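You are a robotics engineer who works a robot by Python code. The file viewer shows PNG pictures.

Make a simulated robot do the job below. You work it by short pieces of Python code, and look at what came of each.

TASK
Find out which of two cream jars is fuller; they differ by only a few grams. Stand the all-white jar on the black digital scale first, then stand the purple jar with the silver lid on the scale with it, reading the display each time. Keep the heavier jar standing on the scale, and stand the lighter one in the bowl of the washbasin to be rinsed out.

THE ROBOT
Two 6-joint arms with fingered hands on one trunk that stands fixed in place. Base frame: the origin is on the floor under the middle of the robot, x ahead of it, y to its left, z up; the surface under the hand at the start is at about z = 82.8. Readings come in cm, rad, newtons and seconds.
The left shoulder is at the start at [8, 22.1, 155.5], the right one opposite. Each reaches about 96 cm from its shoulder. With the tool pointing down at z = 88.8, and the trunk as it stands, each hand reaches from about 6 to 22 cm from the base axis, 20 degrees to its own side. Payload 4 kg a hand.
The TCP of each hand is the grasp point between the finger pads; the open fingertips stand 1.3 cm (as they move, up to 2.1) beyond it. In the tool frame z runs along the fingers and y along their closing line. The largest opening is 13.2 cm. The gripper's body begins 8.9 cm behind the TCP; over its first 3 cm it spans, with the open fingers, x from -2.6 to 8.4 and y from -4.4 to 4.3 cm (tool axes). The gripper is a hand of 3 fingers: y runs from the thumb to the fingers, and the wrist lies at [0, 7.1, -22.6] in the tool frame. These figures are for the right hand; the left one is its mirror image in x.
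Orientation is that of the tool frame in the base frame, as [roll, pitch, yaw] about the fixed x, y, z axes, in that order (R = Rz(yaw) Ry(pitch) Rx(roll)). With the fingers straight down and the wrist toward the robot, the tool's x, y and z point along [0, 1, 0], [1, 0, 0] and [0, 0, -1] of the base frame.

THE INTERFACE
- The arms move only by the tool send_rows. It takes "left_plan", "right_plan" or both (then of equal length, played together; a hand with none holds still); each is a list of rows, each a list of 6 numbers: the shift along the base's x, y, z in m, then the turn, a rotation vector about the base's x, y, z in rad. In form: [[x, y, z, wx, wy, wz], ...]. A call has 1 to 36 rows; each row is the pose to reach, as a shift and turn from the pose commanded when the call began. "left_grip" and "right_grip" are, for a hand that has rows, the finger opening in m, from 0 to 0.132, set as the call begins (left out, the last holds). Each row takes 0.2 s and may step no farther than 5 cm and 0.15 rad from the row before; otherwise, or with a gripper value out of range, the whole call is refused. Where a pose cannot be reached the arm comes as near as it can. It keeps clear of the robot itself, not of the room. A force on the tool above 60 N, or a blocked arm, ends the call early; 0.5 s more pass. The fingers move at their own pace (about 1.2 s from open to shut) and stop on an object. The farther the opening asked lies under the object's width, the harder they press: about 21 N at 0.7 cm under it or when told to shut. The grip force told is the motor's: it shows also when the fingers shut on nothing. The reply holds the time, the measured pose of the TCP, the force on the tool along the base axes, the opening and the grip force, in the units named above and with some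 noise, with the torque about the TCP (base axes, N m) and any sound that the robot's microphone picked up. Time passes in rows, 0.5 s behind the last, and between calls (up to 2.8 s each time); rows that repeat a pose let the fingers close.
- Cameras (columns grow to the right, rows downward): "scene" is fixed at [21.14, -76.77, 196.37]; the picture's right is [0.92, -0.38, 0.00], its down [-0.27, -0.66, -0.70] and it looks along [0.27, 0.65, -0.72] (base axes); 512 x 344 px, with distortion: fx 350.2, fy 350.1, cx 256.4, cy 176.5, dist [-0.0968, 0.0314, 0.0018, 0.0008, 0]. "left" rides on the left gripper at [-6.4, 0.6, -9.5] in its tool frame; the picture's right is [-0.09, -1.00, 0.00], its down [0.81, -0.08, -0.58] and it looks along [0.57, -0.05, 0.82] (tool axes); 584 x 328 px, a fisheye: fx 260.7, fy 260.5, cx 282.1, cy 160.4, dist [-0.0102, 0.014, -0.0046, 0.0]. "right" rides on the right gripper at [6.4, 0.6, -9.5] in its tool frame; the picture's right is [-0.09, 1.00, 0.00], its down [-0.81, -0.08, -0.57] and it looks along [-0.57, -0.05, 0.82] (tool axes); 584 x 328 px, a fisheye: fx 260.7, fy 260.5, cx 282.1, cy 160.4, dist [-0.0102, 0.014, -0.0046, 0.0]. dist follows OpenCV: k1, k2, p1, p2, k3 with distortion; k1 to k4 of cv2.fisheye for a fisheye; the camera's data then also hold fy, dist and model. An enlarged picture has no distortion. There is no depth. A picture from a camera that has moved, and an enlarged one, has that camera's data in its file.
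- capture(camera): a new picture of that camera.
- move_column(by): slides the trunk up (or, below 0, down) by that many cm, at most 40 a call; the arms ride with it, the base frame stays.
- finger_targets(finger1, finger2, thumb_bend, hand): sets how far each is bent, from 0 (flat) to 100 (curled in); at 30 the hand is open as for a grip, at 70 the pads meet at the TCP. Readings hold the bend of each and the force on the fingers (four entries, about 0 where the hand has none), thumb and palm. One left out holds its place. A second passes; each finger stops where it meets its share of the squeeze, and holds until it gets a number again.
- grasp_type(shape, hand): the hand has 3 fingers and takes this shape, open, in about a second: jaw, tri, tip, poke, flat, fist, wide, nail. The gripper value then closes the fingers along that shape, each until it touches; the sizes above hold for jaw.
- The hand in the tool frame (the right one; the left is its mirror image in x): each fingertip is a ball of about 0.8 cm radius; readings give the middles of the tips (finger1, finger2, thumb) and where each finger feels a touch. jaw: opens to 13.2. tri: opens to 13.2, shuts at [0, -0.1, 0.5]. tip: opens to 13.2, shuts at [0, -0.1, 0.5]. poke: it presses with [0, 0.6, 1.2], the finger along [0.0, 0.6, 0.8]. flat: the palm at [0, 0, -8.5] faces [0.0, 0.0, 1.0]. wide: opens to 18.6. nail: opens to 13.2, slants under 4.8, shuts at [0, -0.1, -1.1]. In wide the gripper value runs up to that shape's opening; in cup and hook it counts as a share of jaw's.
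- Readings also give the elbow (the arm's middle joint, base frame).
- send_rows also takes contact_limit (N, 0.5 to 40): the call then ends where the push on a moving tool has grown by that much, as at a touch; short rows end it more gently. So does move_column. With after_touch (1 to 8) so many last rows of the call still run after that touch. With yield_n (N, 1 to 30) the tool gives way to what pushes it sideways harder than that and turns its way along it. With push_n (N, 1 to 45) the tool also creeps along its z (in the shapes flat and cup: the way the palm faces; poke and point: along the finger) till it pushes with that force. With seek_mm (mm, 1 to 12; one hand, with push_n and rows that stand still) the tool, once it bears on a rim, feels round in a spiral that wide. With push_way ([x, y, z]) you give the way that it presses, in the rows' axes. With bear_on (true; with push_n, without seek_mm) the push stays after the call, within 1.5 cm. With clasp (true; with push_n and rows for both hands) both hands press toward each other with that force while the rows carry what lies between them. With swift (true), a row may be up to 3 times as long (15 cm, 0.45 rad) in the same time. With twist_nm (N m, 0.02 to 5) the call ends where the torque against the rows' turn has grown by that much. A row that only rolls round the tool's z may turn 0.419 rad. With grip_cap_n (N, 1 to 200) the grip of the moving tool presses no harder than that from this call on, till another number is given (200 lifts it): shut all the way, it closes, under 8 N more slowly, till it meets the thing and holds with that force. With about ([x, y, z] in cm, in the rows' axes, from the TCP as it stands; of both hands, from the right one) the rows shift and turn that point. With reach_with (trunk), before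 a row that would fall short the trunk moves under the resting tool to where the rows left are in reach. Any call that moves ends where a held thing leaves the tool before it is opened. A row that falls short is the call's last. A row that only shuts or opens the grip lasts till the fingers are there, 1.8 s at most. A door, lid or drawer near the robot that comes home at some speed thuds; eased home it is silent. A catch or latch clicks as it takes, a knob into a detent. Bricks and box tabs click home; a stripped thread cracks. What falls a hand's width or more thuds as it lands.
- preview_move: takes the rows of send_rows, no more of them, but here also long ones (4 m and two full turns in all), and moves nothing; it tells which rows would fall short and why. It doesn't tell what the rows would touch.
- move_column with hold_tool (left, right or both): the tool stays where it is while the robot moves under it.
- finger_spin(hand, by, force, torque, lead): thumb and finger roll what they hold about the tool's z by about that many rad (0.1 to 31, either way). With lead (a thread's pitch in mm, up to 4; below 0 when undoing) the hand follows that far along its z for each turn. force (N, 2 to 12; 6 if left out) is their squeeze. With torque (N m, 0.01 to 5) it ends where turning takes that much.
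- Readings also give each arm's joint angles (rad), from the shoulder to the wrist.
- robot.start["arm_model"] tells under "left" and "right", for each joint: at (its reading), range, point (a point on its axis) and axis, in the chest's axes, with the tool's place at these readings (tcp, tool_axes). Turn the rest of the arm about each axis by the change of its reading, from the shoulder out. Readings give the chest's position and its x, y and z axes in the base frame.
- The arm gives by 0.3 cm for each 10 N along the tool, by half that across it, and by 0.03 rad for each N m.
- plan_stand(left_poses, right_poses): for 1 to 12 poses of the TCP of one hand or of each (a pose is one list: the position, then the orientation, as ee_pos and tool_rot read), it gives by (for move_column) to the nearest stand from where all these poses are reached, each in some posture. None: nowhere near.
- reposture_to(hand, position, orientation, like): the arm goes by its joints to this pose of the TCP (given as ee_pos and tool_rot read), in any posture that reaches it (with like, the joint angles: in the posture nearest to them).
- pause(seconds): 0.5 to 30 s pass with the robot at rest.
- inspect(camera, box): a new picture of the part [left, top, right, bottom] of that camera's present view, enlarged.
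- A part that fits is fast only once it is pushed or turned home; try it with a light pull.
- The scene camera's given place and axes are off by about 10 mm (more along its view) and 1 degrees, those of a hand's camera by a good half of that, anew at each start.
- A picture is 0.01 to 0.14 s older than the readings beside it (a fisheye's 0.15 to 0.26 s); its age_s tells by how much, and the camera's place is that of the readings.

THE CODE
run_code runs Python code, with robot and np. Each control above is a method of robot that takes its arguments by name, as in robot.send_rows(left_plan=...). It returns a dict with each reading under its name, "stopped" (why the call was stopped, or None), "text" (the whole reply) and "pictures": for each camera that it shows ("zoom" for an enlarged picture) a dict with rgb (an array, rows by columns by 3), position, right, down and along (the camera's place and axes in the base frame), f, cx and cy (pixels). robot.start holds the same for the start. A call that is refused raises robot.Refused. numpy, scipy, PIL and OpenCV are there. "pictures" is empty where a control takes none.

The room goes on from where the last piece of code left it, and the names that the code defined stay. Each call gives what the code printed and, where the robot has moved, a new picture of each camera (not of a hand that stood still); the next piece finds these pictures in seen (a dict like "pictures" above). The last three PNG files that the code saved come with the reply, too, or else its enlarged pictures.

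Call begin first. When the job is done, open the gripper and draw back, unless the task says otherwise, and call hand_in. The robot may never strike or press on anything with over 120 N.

Request:
begin()

```text
The code runs in /workdir/runs/start0.
time_s: 0.0
left_ee_pos: [36.17, 14.84, 94.45]
left_tool_rot: [2.655, 0.117, 1.54]
left_wrist_force: [-0.3, 0.0, 0.2]
left_moment: [0.01, 0.03, 0.01]
left_grip_width: 13.21
left_grasp_force: 0.0
left_shape: jaw
left_bend: [30.0, 30.0, 30.0]
left_finger forces: [0.0, 0.0, 0.0, 0.1, 0.0, 0.1]
left_fingertips: [[-1.24, 7.44, 0.5], [1.18, 7.42, 0.49], [-0.02, -7.54, 0.42]]
left_joint angles: [-0.178, -0.379, 0.0, 2.011, 0.15, -1.82, 0.159]
left_elbow: [-2.34, 23.91, 119.07]
right_ee_pos: [56.8, -39.91, 94.24]
right_tool_rot: [-3.14, 0.0, 1.572]
right_wrist_force: [0.3, 0.7, -0.1]
right_moment: [0.01, -0.01, 0.0]
right_grip_width: 13.2
right_grasp_force: 0.1
right_shape: jaw
right_bend: [30.0, 30.0, 30.0]
right_finger forces: [0.1, 0.0, 0.1, 0.0, 0.0, 0.1]
right_fingertips: [[1.24, 7.38, 0.46], [-1.18, 7.33, 0.48], [0.07, -7.47, 0.41]]
right_joint angles: [0.309, 0.658, 0.0, 0.693, -0.218, -2.014, -0.335]
right_elbow: [32.79, -29.95, 128.22]
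trunk travel left (down, up): [-80.8, 3.2]
chest position: [0.36, -0.04, 155.47]
chest axes: [[1.0, 0.0, -0.002], [0.0, 1.0, 0.0005], [0.002, -0.0005, 1.0]]
at 0 s; pictures: scene, right, left
```

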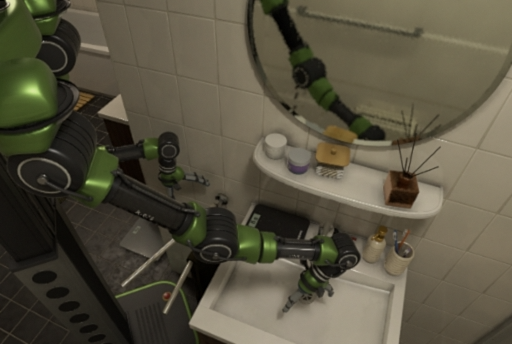

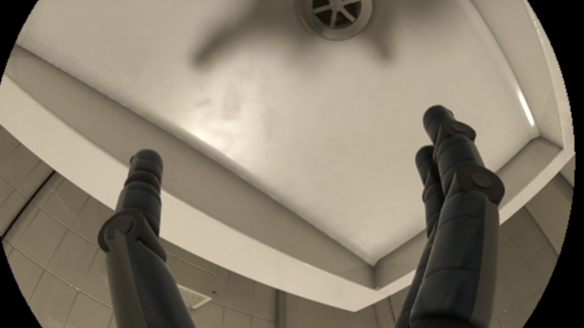

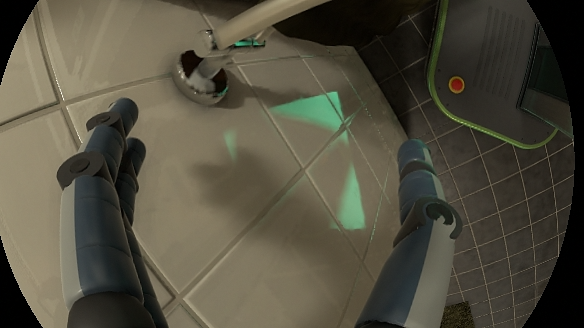

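```python
print(robot.start.keys())
for k,v in robot.start.items():
    if k not in ('pictures','text'): print(k, v)
for c,p in robot.start['pictures'].items():
    print(c, {k:v for k,v in p.items() if k!='rgb'})
from PIL import Image
r=robot.inspect(camera='scene', box=[240,110,370,200]); Image.fromarray(r['pictures']['zoom']['rgb']).save('a.png')
print({k:v for k,v in r['pictures']['zoom'].items() if k!='rgb'}, r['pictures']['zoom']['rgb'].shape)
r=robot.inspect(camera='scene', box=[220,180,350,270]); Image.fromarray(r['pictures']['zoom']['rgb']).save('b.png')
r=robot.inspect(camera='scene', box=[170,100,470,344]); Image.fromarray(r['pictures']['zoom']['rgb']).save('c.png')
```

```text
dict_keys(['stopped', 'text', 'time_s', 'left_ee_pos', 'left_tool_rot', 'left_wrist_force', 'left_moment', 'left_grip_width', 'left_grasp_force', 'left_shape', 'left_bend', 'left_finger forces', 'left_fingertips', 'left_joint angles', 'left_elbow', 'right_ee_pos', 'right_tool_rot', 'right_wrist_force', 'right_moment', 'right_grip_width', 'right_grasp_force', 'right_shape', 'right_bend', 'right_finger forces', 'right_fingertips', 'right_joint angles', 'right_elbow', 'trunk travel left (down, up)', 'chest position', 'chest axes', 'pictures', 'arm_model'])
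stopped None
time_s 0.0
left_ee_pos [36.17, 14.84, 94.45]
left_tool_rot [2.655, 0.117, 1.54]
left_wrist_force [-0.3, 0.0, 0.2]
left_moment [0.01, 0.03, 0.01]
left_grip_width 13.21
left_grasp_force 0.0
left_shape jaw
left_bend [30.0, 30.0, 30.0]
left_finger forces [0.0, 0.0, 0.0, 0.1, 0.0, 0.1]
left_fingertips [[-1.24, 7.44, 0.5], [1.18, 7.42, 0.49], [-0.02, -7.54, 0.42]]
left_joint angles [-0.178, -0.379, 0.0, 2.011, 0.15, -1.82, 0.159]
left_elbow [-2.34, 23.91, 119.07]
right_ee_pos [56.8, -39.91, 94.24]
right_tool_rot [-3.14, 0.0, 1.572]
right_wrist_force [0.3, 0.7, -0.1]
right_moment [0.01, -0.01, 0.0]
right_grip_width 13.2
right_grasp_force 0.1
right_shape jaw
right_bend [30.0, 30.0, 30.0]
right_finger forces [0.1, 0.0, 0.1, 0.0, 0.0, 0.1]
right_fingertips [[1.24, 7.38, 0.46], [-1.18, 7.33, 0.48], [0.07, -7.47, 0.41]]
right_joint angles [0.309, 0.658, 0.0, 0.693, -0.218, -2.014, -0.335]
right_elbow [32.79, -29.95, 128.22]
trunk travel left (down, up) [-80.8, 3.2]
chest position [0.36, -0.04, 155.47]
chest axes [[1.0, 0.0, -0.002], [0.0, 1.0, 0.0005], [0.002, -0.0005, 1.0]]
arm_model {'left': {'at': [-0.17872, -0.37874, 0.0, 2.01062, 0.15062, -1.8209, 0.15917], 'range': [[-1.8675, 1.8675], [-1.15192, 2.16421], [0.0, 0.0], [0.03491, 2.56563], [-2.86234, 2.86234], [-2.00713, 2.00713], [-3.00197, 3.00197]], 'point': [[7.66, 22.17, 10.38], [7.68, 22.17, 0.02], [3.61, 22.9, -10.44], [-2.42, 23.98, -36.25], [8.57, 22.0, -39.35], [31.41, 17.88, -37.88], [29.94, 17.11, -44.68]], 'axis': [[-0.002, 0.0005, 1.0], [-0.1777, -0.9841, 0.0002], [0.0, 0.0, 0.0], [-0.1777, -0.9841, 0.0002], [-0.9821, 0.1773, -0.0631], [-0.185, -0.9712, 0.15], [0.2095, 0.1101, 0.9716]], 'slides': [False, False, False, False, False, False, False], 'tcp': [35.71, 14.98, -60.95], 'tool_axes': [[0.0304, 0.9924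, -0.119], [0.8834, 0.0291, 0.4678], [0.4677, -0.1194, -0.8758]]}, 'right': {'at': [0.30927, 0.65781, 0.0, 0.69272, -0.21799, -2.01463, -0.33493], 'range': [[-1.8675, 1.8675], [-1.15192, 2.16421], [0.0, 0.0], [0.03491, 2.56563], [-2.86234, 2.86234], [-2.00713, 2.00713], [-3.00197, 3.00197]], 'point': [[7.66, -21.99, 10.4], [7.68, -22.0, 0.04], [14.25, -24.1, -8.85], [32.44, -29.9, -27.26], [41.83, -32.9, -33.33], [63.46, -39.81, -38.37], [58.98, -39.82, -43.74]], 'axis': [[0.002, -0.0005, -1.0], [-0.3043, -0.9526, -0.0001], [0.0, 0.0, 0.0], [-0.3043, -0.9526, -0.0001], [0.93, -0.2971, -0.2165], [-0.2525, -0.9443, 0.2111], [-0.6406, -0.0004, -0.7679]], 'slides': [False, False, False, False, False, False, False], 'tcp': [56.46, -39.83, -60.95], 'tool_axes': [[0.0, 1.0, -0.0005], [1.0, 0.0, 0.0029], [0.0029, -0.0005, -1.0]]}}
scene {'position': array([ 21.14, -76.77, 196.37]), 'right': array([ 0.9236, -0.3834,  0.    ]), 'down': array([-0.2742, -0.6606, -0.6988]), 'along': array([ 0.2679,  0.6454, -0.7153]), 'f': 350.2, 'cx': 256.4, 'cy': 176.5, 'fy': 350.1, 'dist': array([-0.0968,  0.0314,  0.0018,  0.0008,  0.    ]), 'model': 'radial', 'age_s': 0.076}
right {'position': array([ 57.45, -33.47, 103.78]), 'right': array([ 0.9957, -0.0926, -0.0014]), 'down': array([-0.075 , -0.8146,  0.5752]), 'along': array([-0.0545, -0.5726, -0.818 ]), 'f': 260.7, 'cx': 282.1, 'cy': 160.4, 'fy': 260.5, 'dist': array([-0.0102,  0.014 , -0.0046,  0.    ]), 'model': 'fisheye', 'age_s': 0.209}
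left {'position': array([ 31.99,   9.84, 103.76]), 'right': array([-0.8845, -0.1203, -0.4507]), 'down': array([-0.3093,  0.8745,  0.3736]), 'along': array([ 0.3492,  0.4699, -0.8107]), 'f': 260.7, 'cx': 282.1, 'cy': 160.4, 'fy': 260.5, 'dist': array([-0.0102,  0.014 , -0.0046,  0.    ]), 'model': 'fisheye', 'age_s': 0.172}
{'position': array([ 21.14, -76.77, 196.37]), 'right': array([ 0.9236, -0.3834,  0.    ]), 'down': array([-0.2742, -0.6606, -0.6988]), 'along': array([ 0.2679,  0.6454, -0.7153]), 'f': 1326.6, 'cx': 69.0, 'cy': 255.9, 'age_s': 0.076} (346, 512, 3)
at 0 s; pictures: a.png, b.png, c.png
```

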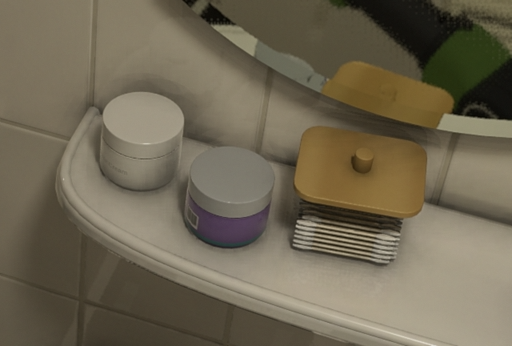

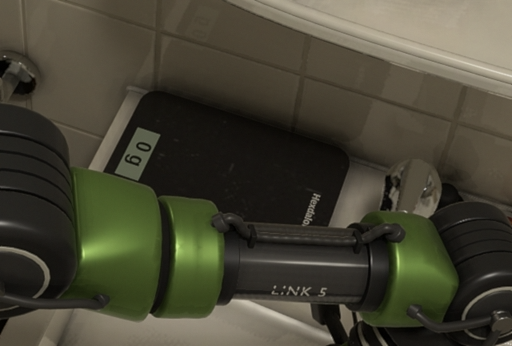

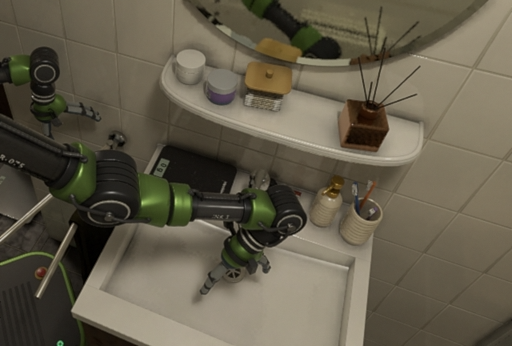

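```python
import cv2
from scipy.spatial.transform import Rotation as Rot
np.set_printoptions(precision=2, suppress=True)
def ray(p,u,v):
    f=p['f']; fy=p.get('fy',f)
    K=np.array([[f,0,p['cx']],[0,fy,p['cy']],[0,0,1.]])
    pt=np.array([[[u,v]]],float)
    m=p.get('model')
    if m=='fisheye':
        xd=(u-p['cx'])/f; yd=(v-p['cy'])/fy; td=np.hypot(xd,yd); k=p['dist']; t=td
        for _ in range(30):
            t=td/(1+k[0]*t**2+k[1]*t**4+k[2]*t**6+k[3]*t**8)
        d=np.array([np.sin(t)*xd/max(td,1e-9),np.sin(t)*yd/max(td,1e-9),np.cos(t)])
    elif m=='radial':
        x,y=cv2.undistortPoints(pt,K,np.array(p['dist'],float))[0,0]; d=np.array([x,y,1])
    else:
        d=np.array([(u-p['cx'])/f,(v-p['cy'])/fy,1])
    d=d[0]*np.array(p['right'])+d[1]*np.array(p['down'])+d[2]*np.array(p['along'])
    return np.array(p['position'],float), d/np.linalg.norm(d)
def onz(p,u,v,z):
    o,d=ray(p,u,v); return o+d*(z-o[2])/d[2]
def proj(p,X):
    X=np.array(X,float)-p['position']; c=np.array([X@p['right'],X@p['down'],X@p['along']])
    f=p['f']; fy=p.get('fy',f); m=p.get('model')
    if m=='fisheye':
        r=np.hypot(c[0],c[1]); t=np.arctan2(r,c[2]); k=p['dist']; td=t*(1+k[0]*t**2+k[1]*t**4+k[2]*t**6+k[3]*t**8)
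        return np.array([p['cx']+f*td*c[0]/r,p['cy']+fy*td*c[1]/r])
    x,y=c[0]/c[2],c[1]/c[2]
    if m=='radial':
        k1,k2,p1,p2,k3=p['dist']; r2=x*x+y*y; s=1+k1*r2+k2*r2**2+k3*r2**3
        x,y=x*s+2*p1*x*y+p2*(r2+2*x*x), y*s+p1*(r2+2*y*y)+2*p2*x*y
    return np.array([p['cx']+f*x,p['cy']+fy*y])
def tri(*obs):
    A=np.zeros((3,3));b=np.zeros(3);rs=[]
    for p,u,v in obs:
        o,d=ray(p,u,v); M=np.eye(3)-np.outer(d,d); A+=M;b+=M@o; rs.append((o,M))
    X=np.linalg.solve(A,b); return X,[round(float(np.linalg.norm(M@(X-o))),2) for o,M in rs]
S0=robot.start['pictures']['scene']; R0=robot.start['pictures']['right']; L0=robot.start['pictures']['left']
def zoom(cam,box,name=None):
    z=robot.inspect(camera=cam,box=box)['pictures']['zoom']
    if name: Image.fromarray(z['rgb']).save(name)
    return z
Za=zoom('scene',[240,110,370,200]); Zb=zoom('scene',[220,180,350,270]); Zc=zoom('scene',[170,100,470,344])
print('drain',tri((Zc,235,273),(R0,335,8)))
for z in (83,88,92):
    print(z,[onz(Zc,u,v,z) for u,v in [(72,312),(160,146),(372,250),(362,346)]])
    print('scale',[onz(Zb,u,v,z) for u,v in [(145,90),(350,150),(135,160)]])
for z in (110,115,120,125,130):
    print(z,'white',onz(Za,143,118,z),'purple',onz(Za,231,178,z),'shelf back left',onz(Za,95,110,z), 'back right',onz(Zc,421,123,z))
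Image.fromarray(S0['rgb']).resize((1536,1032),Image.LANCZOS).save('a.png')
```

```text
drain (array([ 60.3 , -33.82,  80.4 ]), [1.65, 1.65])
83 [array([ 17.8 , -28.16,  83.  ]), array([56.04, 10.79, 83.  ]), array([ 93.51, -42.5 ,  83.  ]), array([ 75.93, -60.41,  83.  ])]
scale [array([57.38, 10.76, 83.  ]), array([74.36, -5.27, 83.  ]), array([52.72,  2.28, 83.  ])]
88 [array([ 17.95, -30.3 ,  88.  ]), array([54.5 ,  6.93, 88.  ]), array([ 90.32, -44.01,  88.  ]), array([ 73.52, -61.13,  88.  ])]
scale [array([55.78,  6.9 , 88.  ]), array([72.01, -8.42, 88.  ]), array([51.32, -1.2 , 88.  ])]
92 [array([ 18.07, -32.02,  92.  ]), array([53.27,  3.84, 92.  ]), array([ 87.76, -45.22,  92.  ]), array([ 71.58, -61.71,  92.  ])]
scale [array([54.5 ,  3.81, 92.  ]), array([ 70.13, -10.95,  92.  ]), array([50.21, -3.99, 92.  ])]
110 white [ 67.9   16.32 110.  ] purple [ 71.97   4.87 110.  ] shelf back left [ 63.91  19.35 110.  ] back right [110.04 -27.96 110.  ]
115 white [ 65.19  10.93 115.  ] purple [ 69.02   0.15 115.  ] shelf back left [ 61.43  13.79 115.  ] back right [104.89 -30.78 115.  ]
120 white [ 62.49   5.54 120.  ] purple [ 66.08  -4.58 120.  ] shelf back left [ 58.96   8.22 120.  ] back right [ 99.75 -33.61 120.  ]
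125 white [ 59.78   0.16 125.  ] purple [ 63.14  -9.31 125.  ] shelf back left [ 56.48   2.66 125.  ] back right [ 94.6  -36.44 125.  ]
130 white [ 57.07  -5.23 130.  ] purple [ 60.2  -14.03 130.  ] shelf back left [ 54.01  -2.91 130.  ] back right [ 89.45 -39.26 130.  ]
at 0 s; pictures: a.png
```

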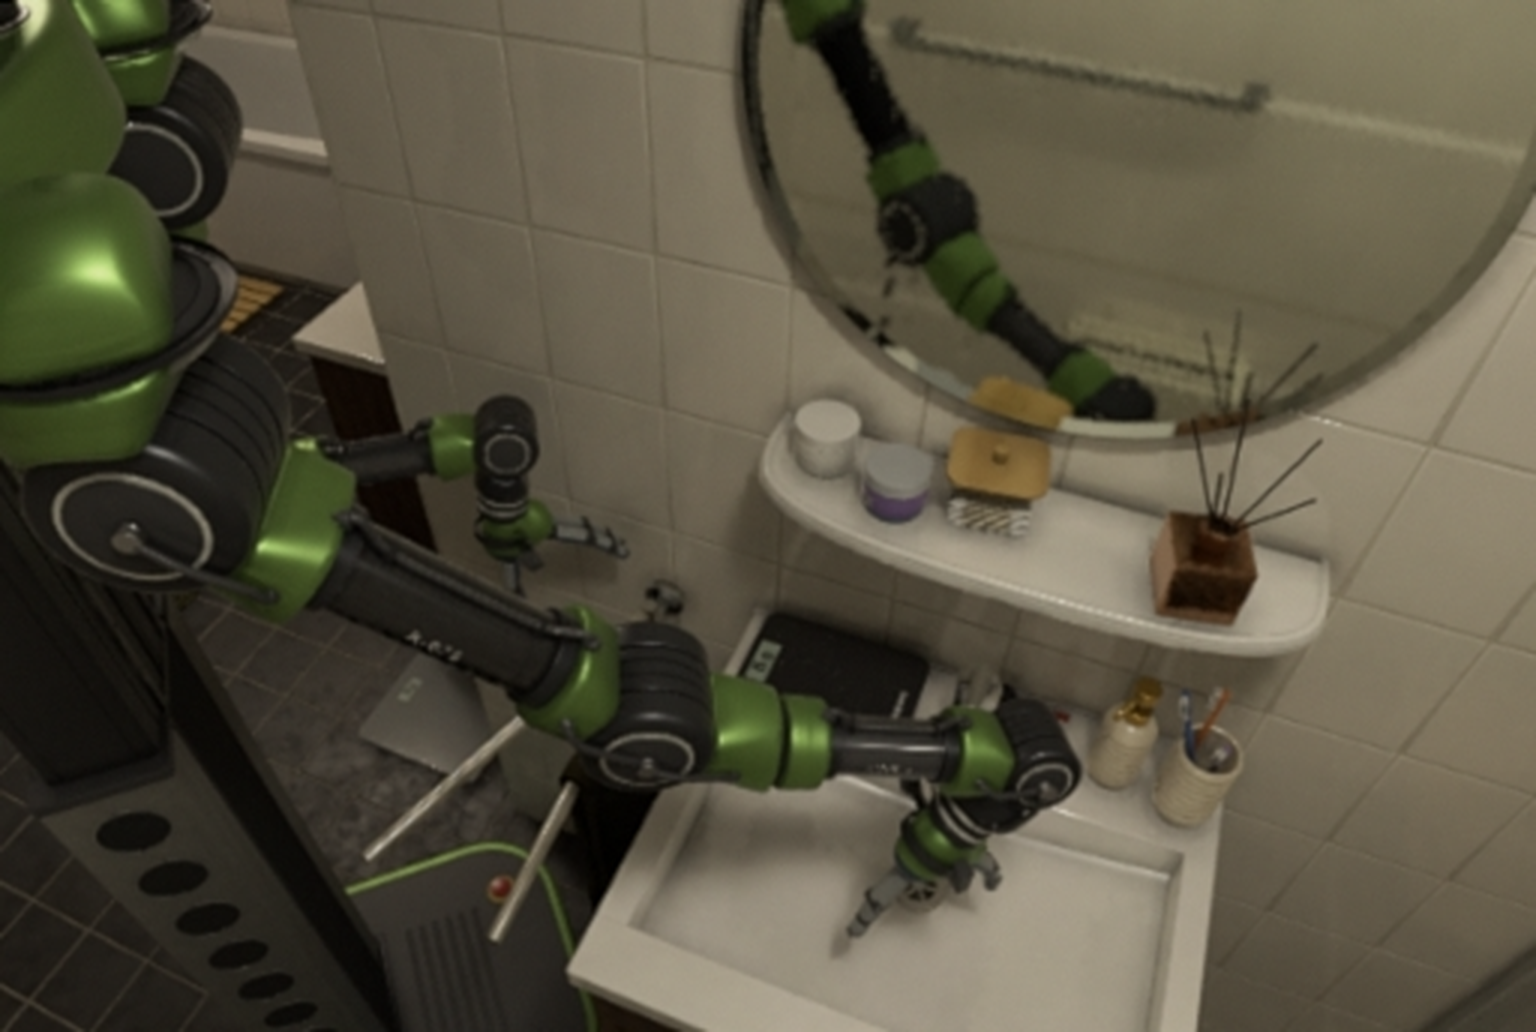

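```python
from scipy.optimize import least_squares
AM=robot.start['arm_model']
ST=dict(robot.start)
def upd(r):
    for k,v in r.items():
        if k not in('pictures',): ST[k]=v
    return r
def fk(h,q,chest=None):
    m=AM[h]; R=np.eye(3); t=np.zeros(3); pts=[]
    for i in range(7):
        p=np.array(m['point'][i]); a=np.array(m['axis'][i]); pts.append(R@p+t)
        if np.linalg.norm(a)<.5: continue
        Ri=Rot.from_rotvec(a/np.linalg.norm(a)*(q[i]-m['at'][i])).as_matrix()
        t=R@(p-Ri@p)+t; R=R@Ri
    c=np.array(ST['chest position'] if chest is None else chest); C=np.array(ST['chest axes']).T
    return C@(R@np.array(m['tcp'])+t)+c, C@R@np.array(m['tool_axes']).T, np.array([C@p+c for p in pts])
idx=[0,1,3,4,5,6]
def ik(h,P,Rm,q0,chest=None):
    rg=np.array(AM[h]['range'])[idx]
    def f(x):
        q=np.zeros(7);q[idx]=x;p,R,_=fk(h,q,chest)
        return np.r_[p-P,30*Rot.from_matrix(R@Rm.T).as_rotvec()]
    s=least_squares(f,np.clip(np.array(q0)[idx],rg[:,0]+1e-3,rg[:,1]-1e-3),bounds=(rg[:,0],rg[:,1]))
    q=np.zeros(7);q[idx]=s.x; return q,np.linalg.norm(s.fun)
def cur(h): return np.array(ST[h+'_ee_pos']),Rot.from_euler('xyz',ST[h+'_tool_rot']).as_matrix()
ang=np.radians(44.3)
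nn=np.array([np.cos(ang),np.sin(ang),0]); tt=np.array([np.sin(ang),-np.cos(ang),0]); up=np.array([0,0,1.])
def W(s,d,z): return s*tt+d*nn+z*up
def w(p): p=np.array(p); return np.stack([p@tt,p@nn,p[...,2]],-1)
def ori(h,yaw,pitch,roll=0):
    # yaw: deg left of wall normal, pitch: deg down
    a=ang+np.radians(yaw); p=np.radians(pitch)
    z=np.array([np.cos(a)*np.cos(p),np.sin(a)*np.cos(p),-np.sin(p)])
    x=np.array([np.cos(a)*np.sin(p),np.sin(a)*np.sin(p),np.cos(p)])
    if h=='left': x=-x
    return np.column_stack([x,np.cross(z,x),z])@Rot.from_euler('z',roll,degrees=True).as_matrix()
print(fk('right',ST['right_joint angles'])[0], w(fk('right',ST['right_joint angles'])[2]))
print(w(cur('right')[0]),w(cur('left')[0]), w(fk('left',ST['left_joint angles'])[2]))
rng=np.random.default_rng(0)
def allik(h,P,Rm,chest=None,n=14):
    rg=np.array(AM[h]['range']); out=[]
    for i in range(n):
        q,e=ik(h,P,Rm,rng.uniform(rg[:,0],rg[:,1]),chest)
        if e<.2 and not any(np.abs(q-o).max()<.05 for o in out): out.append(q)
    return out
for h in('right','left'):
  for name,P,Rm in [('shelf',W(42,36,122),ori(h,0,30)),('scale',W(42,32,95),ori(h,0,30)),('basin',W(50,10,87),ori(h,0,40)),('view',W(48,15,125),ori(h,0,10))]:
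    for cz in (155.5,140):
        for q in allik(h,P,Rm,[.36,0,cz],8):
            pts=fk(h,q,[.36,0,cz])[2]
            print(h,name,cz,q,'elbow',w(pts[3]),'wrist',w(pts[5]))
```

```text
[ 56.74 -39.84  94.4 ] [[ 21.39  -9.63 165.84]
 [ 21.39  -9.64 155.48]
 [ 27.47  -6.41 146.58]
 [ 44.29   2.54 128.14]
 [ 52.99   7.17 122.05]
 [ 73.03  17.82 116.97]
 [ 69.9   14.6  111.61]]
[68.23 12.78 94.24] [14.64 36.25 94.45] [[-10.22  21.21 165.85]
 [-10.22  21.21 155.49]
 [-13.61  18.79 145.04]
 [-18.64  15.19 119.24]
 [ -9.56  21.68 116.12]
 [  9.34  35.17 117.54]
 [  8.85  33.57 110.74]]
right shelf 155.5 [ 0.04  0.09  0.    2.04 -1.9   1.79 -2.27] elbow [ 26.45  -4.82 118.47] wrist [ 49.07  16.47 133.28]
right shelf 140 [ 0.04  0.36  0.    2.23  1.37 -1.91  1.33] elbow [ 33.56   1.87 106.25] wrist [ 49.06  16.46 133.28]
right shelf 140 [ 0.04  0.36  0.    2.23 -1.77  1.91 -1.81] elbow [ 33.56   1.88 106.25] wrist [ 49.07  16.47 133.28]
right scale 155.5 [ 0.13 -0.02  0.    1.36  1.17 -1.57  0.1 ] elbow [ 23.74  -7.71 117.94] wrist [ 49.06  12.47 106.29]
right scale 140 [ 0.12 -0.07  0.    1.86 -1.94  1.74 -2.61] elbow [ 22.33  -8.83 102.34] wrist [ 49.07  12.46 106.28]
right scale 140 [ 0.13 -0.07  0.    1.86  1.2  -1.74  0.53] elbow [ 22.33  -8.83 102.34] wrist [ 49.06  12.46 106.29]
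right basin 155.5 [ 0.73  0.05  0.    1.12  0.74 -1.94 -0.28] elbow [ 27.07  -9.23 118.26] wrist [ 57.07  -7.28 101.51]
right basin 155.5 [ 0.73  0.05  0.    1.12 -2.4   1.94  2.86] elbow [ 27.08  -9.23 118.26] wrist [ 57.07  -7.29 101.5 ]
left shelf 155.5 [-0.9   0.27  0.    1.8  -0.87 -1.25  2.75] elbow [  3.22  19.81 120.34] wrist [ 34.93  16.46 133.28]
left shelf 155.5 [-0.9   0.27  0.    1.8   2.27  1.25 -0.4 ] elbow [  3.21  19.81 120.34] wrist [ 34.92  16.46 133.28]
left shelf 140 [-0.9   0.5   0.    1.98  2.33  1.52 -0.7 ] elbow [ 10.82  19.   108.84] wrist [ 34.92  16.46 133.28]
left shelf 140 [-0.9   0.5   0.    1.97 -0.82 -1.52  2.44] elbow [ 10.83  19.   108.85] wrist [ 34.93  16.46 133.28]
left scale 155.5 [-0.99  0.3   0.    0.94 -1.32 -0.93 -2.66] elbow [  4.33  18.4  120.87] wrist [ 34.93  12.46 106.28]
left scale 155.5 [-0.99  0.3   0.    0.94  1.82  0.93  0.48] elbow [  4.32  18.4  120.87] wrist [ 34.92  12.46 106.28]
left scale 140 [-0.99  0.21  0.    1.53  2.11  1.12 -0.06] elbow [  1.2   19.01 104.17] wrist [ 34.92  12.46 106.28]
left basin 140 [-1.29  0.79  0.    0.45  2.    1.12  0.64] elbow [ 15.5    7.42 116.2 ] wrist [ 42.92  -7.28 101.5 ]
left basin 140 [ 1.85 -1.02  0.    0.03  1.87 -1.04 -2.23] elbow [ 16.15   7.07 117.14] wrist [ 43.11  -7.41 101.38]
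left view 155.5 [-1.31  0.6   0.    1.15  1.74  1.4  -0.09] elbow [ 10.91   9.46 126.63] wrist [ 40.92  -7.22 128.92]
left view 140 [-1.31  0.71  0.    1.41 -1.35 -1.47  2.68] elbow [ 13.74   7.89 114.19] wrist [ 40.93  -7.22 128.92]
left view 140 [-1.31  0.71  0.    1.41  1.79  1.47 -0.46] elbow [ 13.74   7.89 114.18] wrist [ 40.92  -7.22 128.91]
at 0 s; pictures: none, as the robot has not moved
```

```python
def rows_line(h,P,Rm,step=3.,rstep=.1,n=None):
    p0,R0_=cur(h); dv=np.array(P)-p0; rv=Rot.from_matrix(Rm@R0_.T).as_rotvec()
    if n is None: n=int(max(1,np.ceil(np.linalg.norm(dv)/step),np.ceil(np.linalg.norm(rv)/rstep)))
    return [list(np.r_[dv/100*k/n,rv*k/n]) for k in range(1,n+1)]
def rows_joint(h,q1,n):
    q0=np.array(ST[h+'_joint angles']); p0,Ra,_=fk(h,q0); out=[]
    for k in range(1,n+1):
        p,R,_=fk(h,q0+(q1-q0)*k/n); out.append(list(np.r_[(p-p0)/100,Rot.from_matrix(R@Ra.T).as_rotvec()]))
    return out
def trace(h,rows,every=3):
    p0,Ra=cur(h); q=np.array(ST[h+'_joint angles'])
    for i,r in enumerate(rows):
        P=p0+100*np.array(r[:3]); Rm=Rot.from_rotvec(r[3:]).as_matrix()@Ra
        q,e=ik(h,P,Rm,q); pts=fk(h,q)[2]
        if i%every==0 or i==len(rows)-1 or e>.3: print(i,'e%.2f'%e,q[idx],'tcp',w(P),'wr',w(pts[5]),'el',w(pts[3]))
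def show(h,r=None):
    p,R=cur(h); z=R[:,2]
    print(h,'stopped:',ST.get('stopped'),'sdz',w(p),'yaw %.1f pitch %.1f'%(np.degrees(np.arctan2(z[1],z[0])-ang),np.degrees(-np.arcsin(z[2]))),'ytilt %.1f'%np.degrees(np.arcsin(R[2,1])),'F',ST[h+'_wrist_force'],'w',ST[h+'_grip_width'],'gf',ST[h+'_grasp_force'],'q',ST[h+'_joint angles'],'chest z',ST['chest position'][2],'t',ST['time_s'])
def send(h,rows,grip=None,**kw):
    a={h+'_plan':[[float(x) for x in r] for r in rows]}
    if grip is not None: a[h+'_grip']=grip/100
    r=upd(robot.send_rows(**a,**kw)); show(h)
    for l in r['text'].split('\n'):
        if any(k in l.lower() for k in('sound','short','stop','heard','touch')): print('   >',l)
    return r
for yaw in(-10,-20,-30):
    q,e=ik('right',W(52,17,128),ori('right',yaw,8),[0.04,.09,0,2.04,1.24,-1.79,.87]); print(yaw,q,e)
q,e=ik('right',W(52,17,128),ori('right',-20,8),[0.04,.09,0,2.04,1.24,-1.79,.87])
rows=rows_joint('right',q,24); trace('right',rows)
print(robot.preview_move(right_plan=[[float(x) for x in r] for r in rows])['text'])
```

```text
-10 [ 0.7  -0.04  0.    2.12  1.69 -2.    0.6 ] 2.5101872332521743e-14
-20 [ 0.69 -0.15  0.    2.23  1.6  -1.84  0.59] 3.78634942265808e-14
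-30 [ 0.65 -0.26  0.    2.33  1.49 -1.65  0.58] 1.9099628428914238e-14
0 e0.00 [ 0.33  0.64  0.73 -0.14 -2.   -0.3 ] tcp [68.21 13.46 94.02] wr [ 73.07  16.77 116.92] el [ 43.92   1.88 127.55]
3 e0.00 [ 0.37  0.53  0.93  0.08 -1.98 -0.18] tcp [68.09 15.43 94.4 ] wr [ 72.27  13.38 117.58] el [ 41.67  -0.46 125.07]
6 e0.00 [ 0.42  0.43  1.13  0.31 -1.96 -0.07] tcp [67.75 17.1  96.28] wr [ 70.8    9.94 118.6 ] el [ 39.07  -2.63 122.94]
9 e0.00 [ 0.47  0.33  1.32  0.54 -1.94  0.04] tcp [66.97 18.33 99.58] wr [ 68.68   6.53 119.99] el [ 36.14  -4.59 121.17]
12 e0.00 [ 0.52  0.22  1.52  0.76 -1.92  0.16] tcp [ 65.54  19.02 104.13] wr [ 65.92   3.26 121.74] el [ 32.93  -6.3  119.76]
15 e0.00 [ 0.56  0.12  1.71  0.99 -1.9   0.27] tcp [ 63.28  19.15 109.73] wr [ 62.57   0.19 123.83] el [ 29.48  -7.71 118.72]
18 e0.00 [ 0.61  0.02  1.9   1.22 -1.88  0.39] tcp [ 60.01  18.73 116.13] wr [ 58.69  -2.59 126.25] el [ 25.85  -8.79 118.06]
21 e0.00 [ 0.66 -0.08  2.09  1.45 -1.86  0.51] tcp [ 55.64  17.82 123.06] wr [ 54.32  -5.02 128.99] el [ 22.1   -9.54 117.8 ]
23 e0.00 [ 0.69 -0.15  2.22  1.6  -1.84  0.58] tcp [ 52.1   16.99 127.84] wr [ 51.17  -6.42 130.98] el [ 19.56  -9.83 117.84]
every row is in reach
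right fingertips at the last pose, as now bent (base frame): [[52.1, -31.8, 129.1], [51.8, -32.0, 126.7], [45.7, -18.4, 127.9]]
at 0 s; pictures: scene
```

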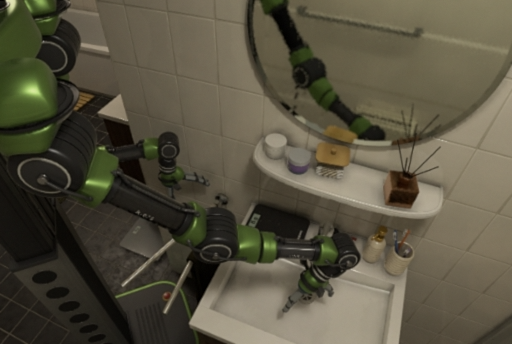

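```python
qv=q.copy()
qm=np.array([0.6,0.2,0,1.5,0.5,-1.9,0.1]); p,Rm,_=fk('right',qm); print(w(p))
qm,e=ik('right',W(64,10,110),Rm,qm); print(qm,e)
rows=rows_joint('right',qm,14); trace('right',rows)
```

```text
[68.15 10.44 99.37]
[ 0.57  0.07  0.    1.9   0.57 -2.01  0.28] 3.951882151118292
0 e0.00 [ 0.33  0.63  0.76 -0.16 -2.   -0.29] tcp [68.56 12.92 94.24] wr [ 73.04  16.59 117.16] el [ 43.73   1.71 127.33]
3 e0.00 [ 0.38  0.5   1.02  0.   -2.01 -0.16] tcp [69.11 13.06 95.22] wr [ 71.88  12.57 118.69] el [ 40.8   -1.1  124.33]
6 e0.00 [ 0.44  0.37  1.28  0.17 -2.01 -0.03] tcp [68.85 12.79 97.58] wr [ 69.56   8.43 120.81] el [ 37.36  -3.64 121.87]
9 e0.01 [ 0.49  0.24  1.54  0.34 -2.01  0.1 ] tcp [ 67.61  12.2  101.22] wr [ 66.13   4.37 123.47] el [ 33.47  -5.85 119.98]
12 e0.00 [ 0.55  0.11  1.8   0.51 -2.01  0.23] tcp [ 65.25  11.41 105.95] wr [ 61.65   0.55 126.64] el [ 29.21  -7.66 118.66]
13 e0.00 [ 0.57  0.07  1.89  0.56 -2.01  0.27] tcp [ 64.2   11.13 107.74] wr [ 59.94  -0.64 127.8 ] el [ 27.72  -8.16 118.36]
at 0 s; pictures: none, as the robot has not moved
```

```python
qm[5]=-1.97
r=send('right',rows_joint('right',qm,14))
rows=rows_joint('right',qv,18); trace('right',rows)
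r=send('right',rows)
```

```text
right stopped: None sdz [ 64.89  11.49 108.01] yaw -45.4 pitch 46.3 ytilt 29.1 F [-0.2, 0.8, -0.6] w 13.2 gf 0.1 q [0.567, 0.066, 0.0, 1.895, 0.569, -1.97, 0.278] chest z 155.39 t 4.2
0 e0.00 [ 0.57  0.06  1.91  0.62 -1.96  0.3 ] tcp [ 64.33  12.12 108.77] wr [ 59.42  -0.88 127.9 ] el [ 27.27  -8.39 118.21]
3 e0.00 [ 0.59  0.02  1.96  0.79 -1.94  0.35] tcp [ 62.55  13.83 111.36] wr [ 58.06  -1.97 128.36] el [ 25.96  -8.79 118.01]
6 e0.00 [ 0.61 -0.01  2.02  0.97 -1.91  0.4 ] tcp [ 60.61  15.24 114.38] wr [ 56.66  -3.01 128.87] el [ 24.64  -9.14 117.87]
9 e0.00 [ 0.63 -0.05  2.07  1.14 -1.89  0.45] tcp [ 58.52  16.3  117.75] wr [ 55.21  -3.99 129.42] el [ 23.3   -9.44 117.77]
12 e0.00 [ 0.65 -0.08  2.13  1.31 -1.87  0.51] tcp [ 56.27  16.96 121.4 ] wr [ 53.73  -4.92 130.02] el [ 21.95  -9.68 117.72]
15 e0.00 [ 0.67 -0.12  2.19  1.48 -1.85  0.56] tcp [ 53.86  17.18 125.27] wr [ 52.21  -5.78 130.65] el [ 20.59  -9.87 117.72]
17 e0.00 [ 0.68 -0.15  2.22  1.59 -1.83  0.59] tcp [ 52.17  17.09 127.92] wr [ 51.18  -6.32 131.11] el [ 19.68  -9.97 117.75]
right stopped: None sdz [ 52.15  17.01 128.05] yaw -20.1 pitch 8.2 ytilt 0.2 F [-0.4, -0.3, 0.2] w 13.2 gf 0.0 q [0.689, -0.147, 0.0, 2.234, 1.593, -1.84, 0.593] chest z 155.55 t 8.5
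at 8 s; pictures: scene, right
```

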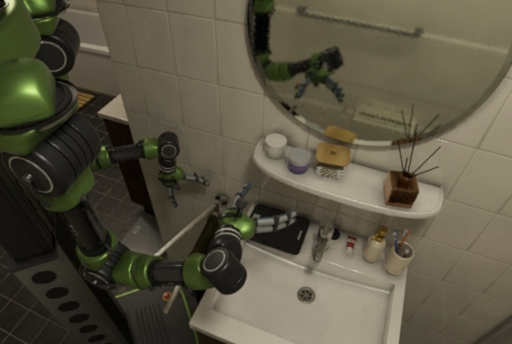

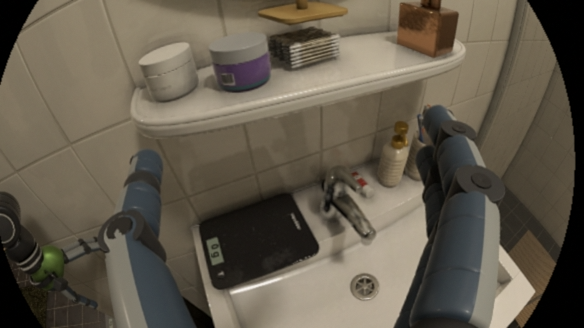

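```python
V1=seen['right']; S1=seen['scene']
Z1j=zoom('right',[120,20,290,130],'a.png')
Z1s=zoom('right',[180,180,400,320],'b.png')
Z1c=zoom('scene',[220,185,360,315],'c.png')
print(Z1j['rgb'].shape,Z1s['rgb'].shape,Z1c['rgb'].shape)
```

```text
(584, 584, 3) (584, 584, 3) (346, 512, 3)
at 8 s; pictures: a.png, b.png, c.png
```

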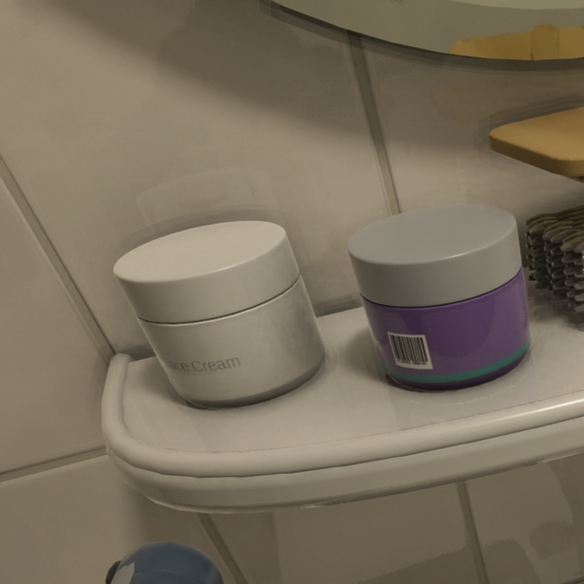

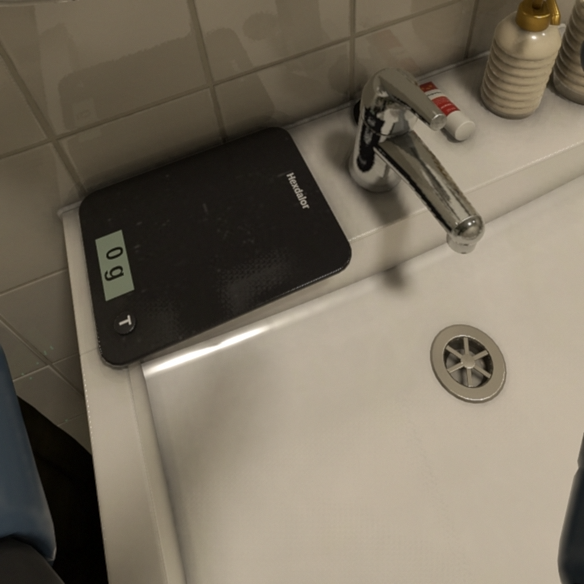

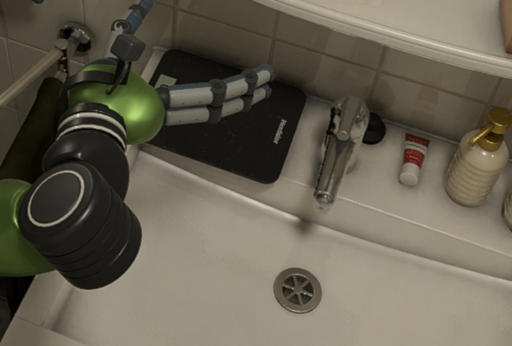

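```python
def T(name,*obs):
    X,res=tri(*obs); print(name,w(X),res); return X
T('white top',(Za,143,118),(Z1j,199,251))
T('purple top',(Za,231,176),(Z1j,433,235))
T('drain',(Z1c,298,290),(Z1s,468,363))
T('drain hh',(R0,335,8),(Z1s,468,363))
T('Hexdalor',(Z1c,278,131),(Z1s,297,191))
T('display',(Zb,137,155),(Z1s,114,266))
T('shelf back left',(Za,95,110),(Z1j,120,356))
T('spout',(Z1c,323,198),(Z1s,467,226))
q2,e=ik('right',W(40,22,137),ori('right',-5,20),ST['right_joint angles']); print(q2,e)
rows=rows_joint('right',q2,12); trace('right',rows)
```

```text
white top [ 44.77  37.8  129.02] [1.44, 1.44]
purple top [ 52.87  33.17 129.47] [1.05, 1.05]
drain [65.3  18.   85.61] [1.64, 1.64]
drain hh [67.53 20.09 82.2 ] [0.04, 0.04]
Hexdalor [ 56.63  29.29 100.79] [1.02, 1.02]
display [ 44.51  22.04 111.4 ] [1.67, 1.67]
shelf back left [ 38.87  43.28 123.97] [1.68, 1.68]
spout [ 64.87  21.41 102.43] [1.21, 1.21]
[ 0.4   0.01  0.    2.56  1.63 -1.93  1.2 ] 1.1581085473649216e-10
0 e0.00 [ 0.66 -0.13  2.25  1.59 -1.84  0.64] tcp [ 51.36  17.68 128.93] wr [ 50.93  -5.68 132.54] el [ 20.08  -9.89 117.91]
3 e0.00 [ 0.59 -0.1   2.34  1.6  -1.87  0.79] tcp [ 48.69  19.45 131.43] wr [ 50.04  -3.68 136.12] el [ 21.49  -9.69 117.89]
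6 e0.00 [ 0.52 -0.06  2.42  1.61 -1.89  0.94] tcp [ 45.67  20.83 133.66] wr [ 48.62  -1.9  139.48] el [ 22.84  -9.29 117.92]
9 e0.00 [ 0.45 -0.02  2.5   1.62 -1.91  1.09] tcp [ 42.4   21.75 135.62] wr [ 46.74  -0.42 142.59] el [ 24.13  -8.7  118.01]
11 e0.00 [ 0.4   0.    2.55  1.62 -1.92  1.19] tcp [ 40.12  22.1  136.75] wr [ 45.27   0.36 144.5 ] el [ 24.94  -8.2  118.09]
at 8 s; pictures: none, as the robot has not moved
```

```python
q2,e=ik('right',W(41,24,135),ori('right',-5,20),ST['right_joint angles']); print(q2,e)
r=send('right',rows_joint('right',q2,12))
upd(robot.pause(seconds=0.5))
V2=robot.capture(camera='right')['pictures']['right']
for X in [W(44.8,37.8,128),W(52.9,33.2,128)]: print(proj(V2,X))
Z2j=zoom('right',[230,20,450,200],'a.png')
```

```text
[ 0.35 -0.01  0.    2.48  1.55 -1.9   1.11] 3.3548076090159644e-14
right stopped: None sdz [ 40.96  23.97 134.79] yaw -5.1 pitch 19.9 ytilt -0.2 F [0.1, 0.1, -0.8] w 13.2 gf 0.0 q [0.353, -0.012, 0.0, 2.491, 1.559, -1.897, 1.11] chest z 155.55 t 11.6
[310.24  80.16]
[402.33 102.13]
at 12 s; pictures: scene, right, a.png
```

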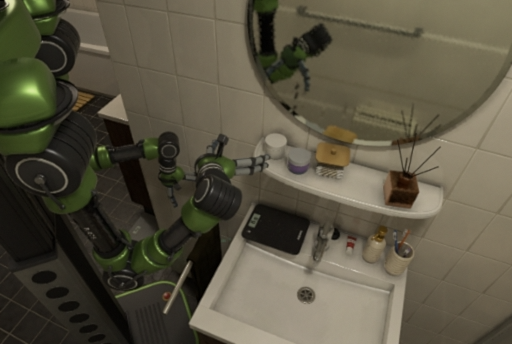

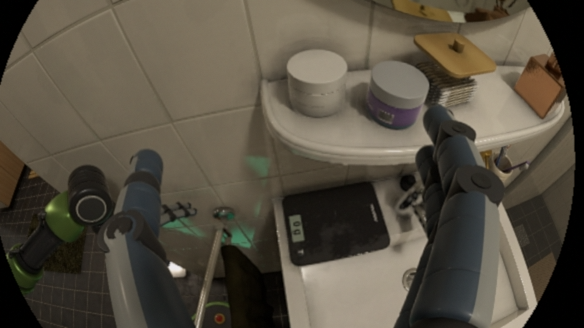

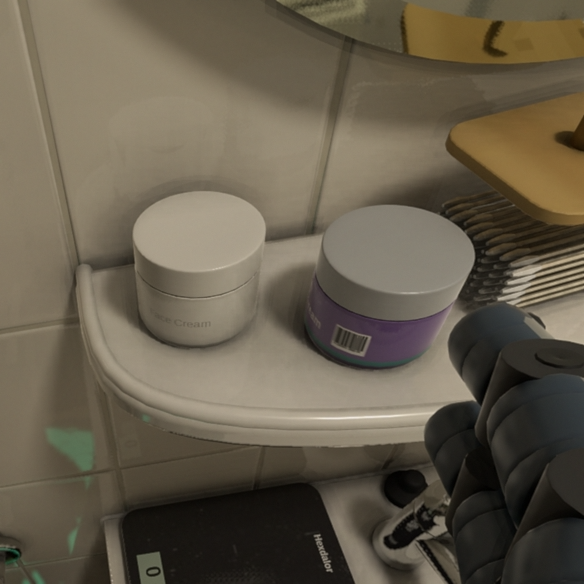

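```python
Z2s=zoom('right',[265,165,425,305],'b.png')
T('white top',(Z2j,199,232),(Z1j,199,251))
T('purple top',(Z2j,398,250),(Z1j,433,235))
T('barcode',(Z2j,351,341),(Z1j,409,351))
T('shelf back left',(Z2j,84,268),(Z1j,120,356))
T('Hexdalor',(Z2j,324,553),(Z1s,297,191))
T('0',(Z2j,153,573),(Z1s,112,254))
T('swab lid corner',(Z2j,449,136),(Z1j,492,134))
T('drain',(R0,335,8),(Z1s,468,363),(V2,412,278))
```

```text
white top [ 45.95  39.82 128.1 ] [0.08, 0.08]
purple top [ 54.38  36.56 127.91] [0.08, 0.08]
barcode [ 52.25  34.37 124.76] [0.09, 0.09]
shelf back left [ 40.03  45.28 122.98] [0.01, 0.01]
Hexdalor [59.08 36.63 90.93] [0.14, 0.14]
0 [41.69 37.16 91.15] [0.08, 0.08]
swab lid corner [ 58.63  42.11 129.7 ] [0.05, 0.05]
drain [68.02 20.62 80.31] [0.36, 0.23, 0.47]
at 12 s; pictures: b.png
```

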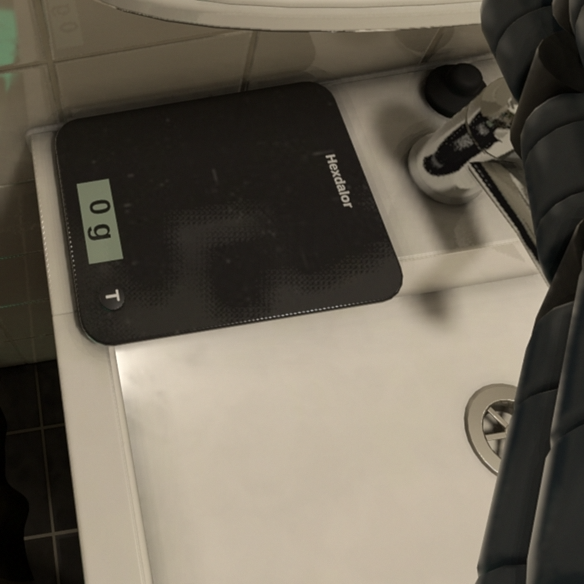

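```python
def P_(name,p,pts,z): print(name,[w(onz(p,u,v,z)).round(1).tolist() for u,v in pts])
P_('white top L,R,front,back',Z2j,[(133,236),(266,228),(200,273),(198,191)],128.1)
P_('purple top',Z2j,[(321,245),(475,257),(396,295),(400,205)],127.9)
for z in (122,122.5,123):
    P_('white bottom front %s'%z,Z2j,[(197,347)],z); P_('   ',Z1j,[(258,404)],z)
    P_('purple bottom front',Z2j,[(372,368)],z); P_('   ',Z1j,[(463,388)],z)
P_('shelf rail',Z2j,[(84,268),(88,330),(110,378),(160,405),(250,417),(400,413)],123)
P_('shelf rail V1',Z1j,[(120,356),(112,410),(130,448),(200,463),(330,452),(570,405)],123)
P_('scale',Z2s,[(55,122),(330,80),(405,297),(80,345),(112,296),(77,183),(123,259)],91)
P_('scale V1',Z1s,[(78,197),(285,122),(355,263),(100,368),(124,324),(95,239),(133,290)],91)
T('T',(Z2s,112,296),(Z1s,124,324))
T('counter corner',(Z2s,30,130),(Z1s,59,211))
T('basin inner corner',(Z2s,116,349),(Z1s,145,372))
P_('swab lid V2',V2,[(414,38),(456,32),(496,67),(459,78)],129.7)
P_('swabs',Z2j,[(442,205),(480,300),(460,280)],125)
T('spout',(Z1s,467,226),(Z1c,323,198))
Image.fromarray(V2['rgb']).resize((1752,984),Image.LANCZOS).save('a.png')
Image.fromarray(V1['rgb']).resize((1752,984),Image.LANCZOS).save('b.png')
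```

```text
white top L,R,front,back [[42.8, 40.4, 128.1], [49.2, 39.4, 128.1], [45.5, 36.9, 128.1], [46.7, 43.4, 128.1]]
purple top [[51.4, 37.8, 127.9], [57.4, 35.4, 127.9], [53.2, 33.8, 127.9], [56.0, 39.9, 127.9]]
white bottom front 122 [[45.7, 38.2, 122.0]]
    [[45.8, 38.9, 122.0]]
purple bottom front [[54.3, 34.8, 122.0]]
    [[54.1, 35.7, 122.0]]
white bottom front 122.5 [[45.6, 37.7, 122.5]]
    [[45.9, 37.8, 122.5]]
purple bottom front [[54.0, 34.4, 122.5]]
    [[54.0, 34.7, 122.5]]
white bottom front 123 [[45.5, 37.2, 123.0]]
    [[46.0, 36.7, 123.0]]
purple bottom front [[53.7, 34.0, 123.0]]
    [[53.8, 33.7, 123.0]]
shelf rail [[40.0, 45.3, 123.0], [39.8, 39.8, 123.0], [40.7, 36.0, 123.0], [42.9, 33.7, 123.0], [47.1, 32.2, 123.0], [53.9, 31.1, 123.0]]
shelf rail V1 [[40.0, 45.2, 123.0], [40.3, 39.5, 123.0], [41.3, 35.7, 123.0], [43.8, 33.2, 123.0], [48.3, 31.6, 123.0], [57.1, 30.4, 123.0]]
scale [[39.4, 44.8, 91.0], [61.1, 44.8, 91.0], [60.6, 28.3, 91.0], [39.1, 28.3, 91.0], [41.6, 31.1, 91.0], [40.4, 39.5, 91.0], [42.8, 33.4, 91.0]]
scale V1 [[39.4, 44.4, 91.0], [61.0, 44.7, 91.0], [60.7, 28.1, 91.0], [39.3, 28.3, 91.0], [41.6, 30.8, 91.0], [40.4, 39.3, 91.0], [42.7, 33.3, 91.0]]
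T [41.56 31.1  90.55] [0.12, 0.12]
counter corner [37.09 45.36 88.9 ] [0.15, 0.15]
basin inner corner [41.45 28.88 85.3 ] [0.07, 0.07]
swab lid V2 [[58.8, 42.4, 129.7], [67.5, 44.7, 129.7], [68.4, 36.5, 129.7], [60.2, 34.4, 129.7]]
swabs [[60.8, 43.4, 125.0], [59.0, 35.6, 125.0], [58.8, 37.2, 125.0]]
spout [ 64.87  21.41 102.43] [1.21, 1.21]
at 12 s; pictures: a.png, b.png
```

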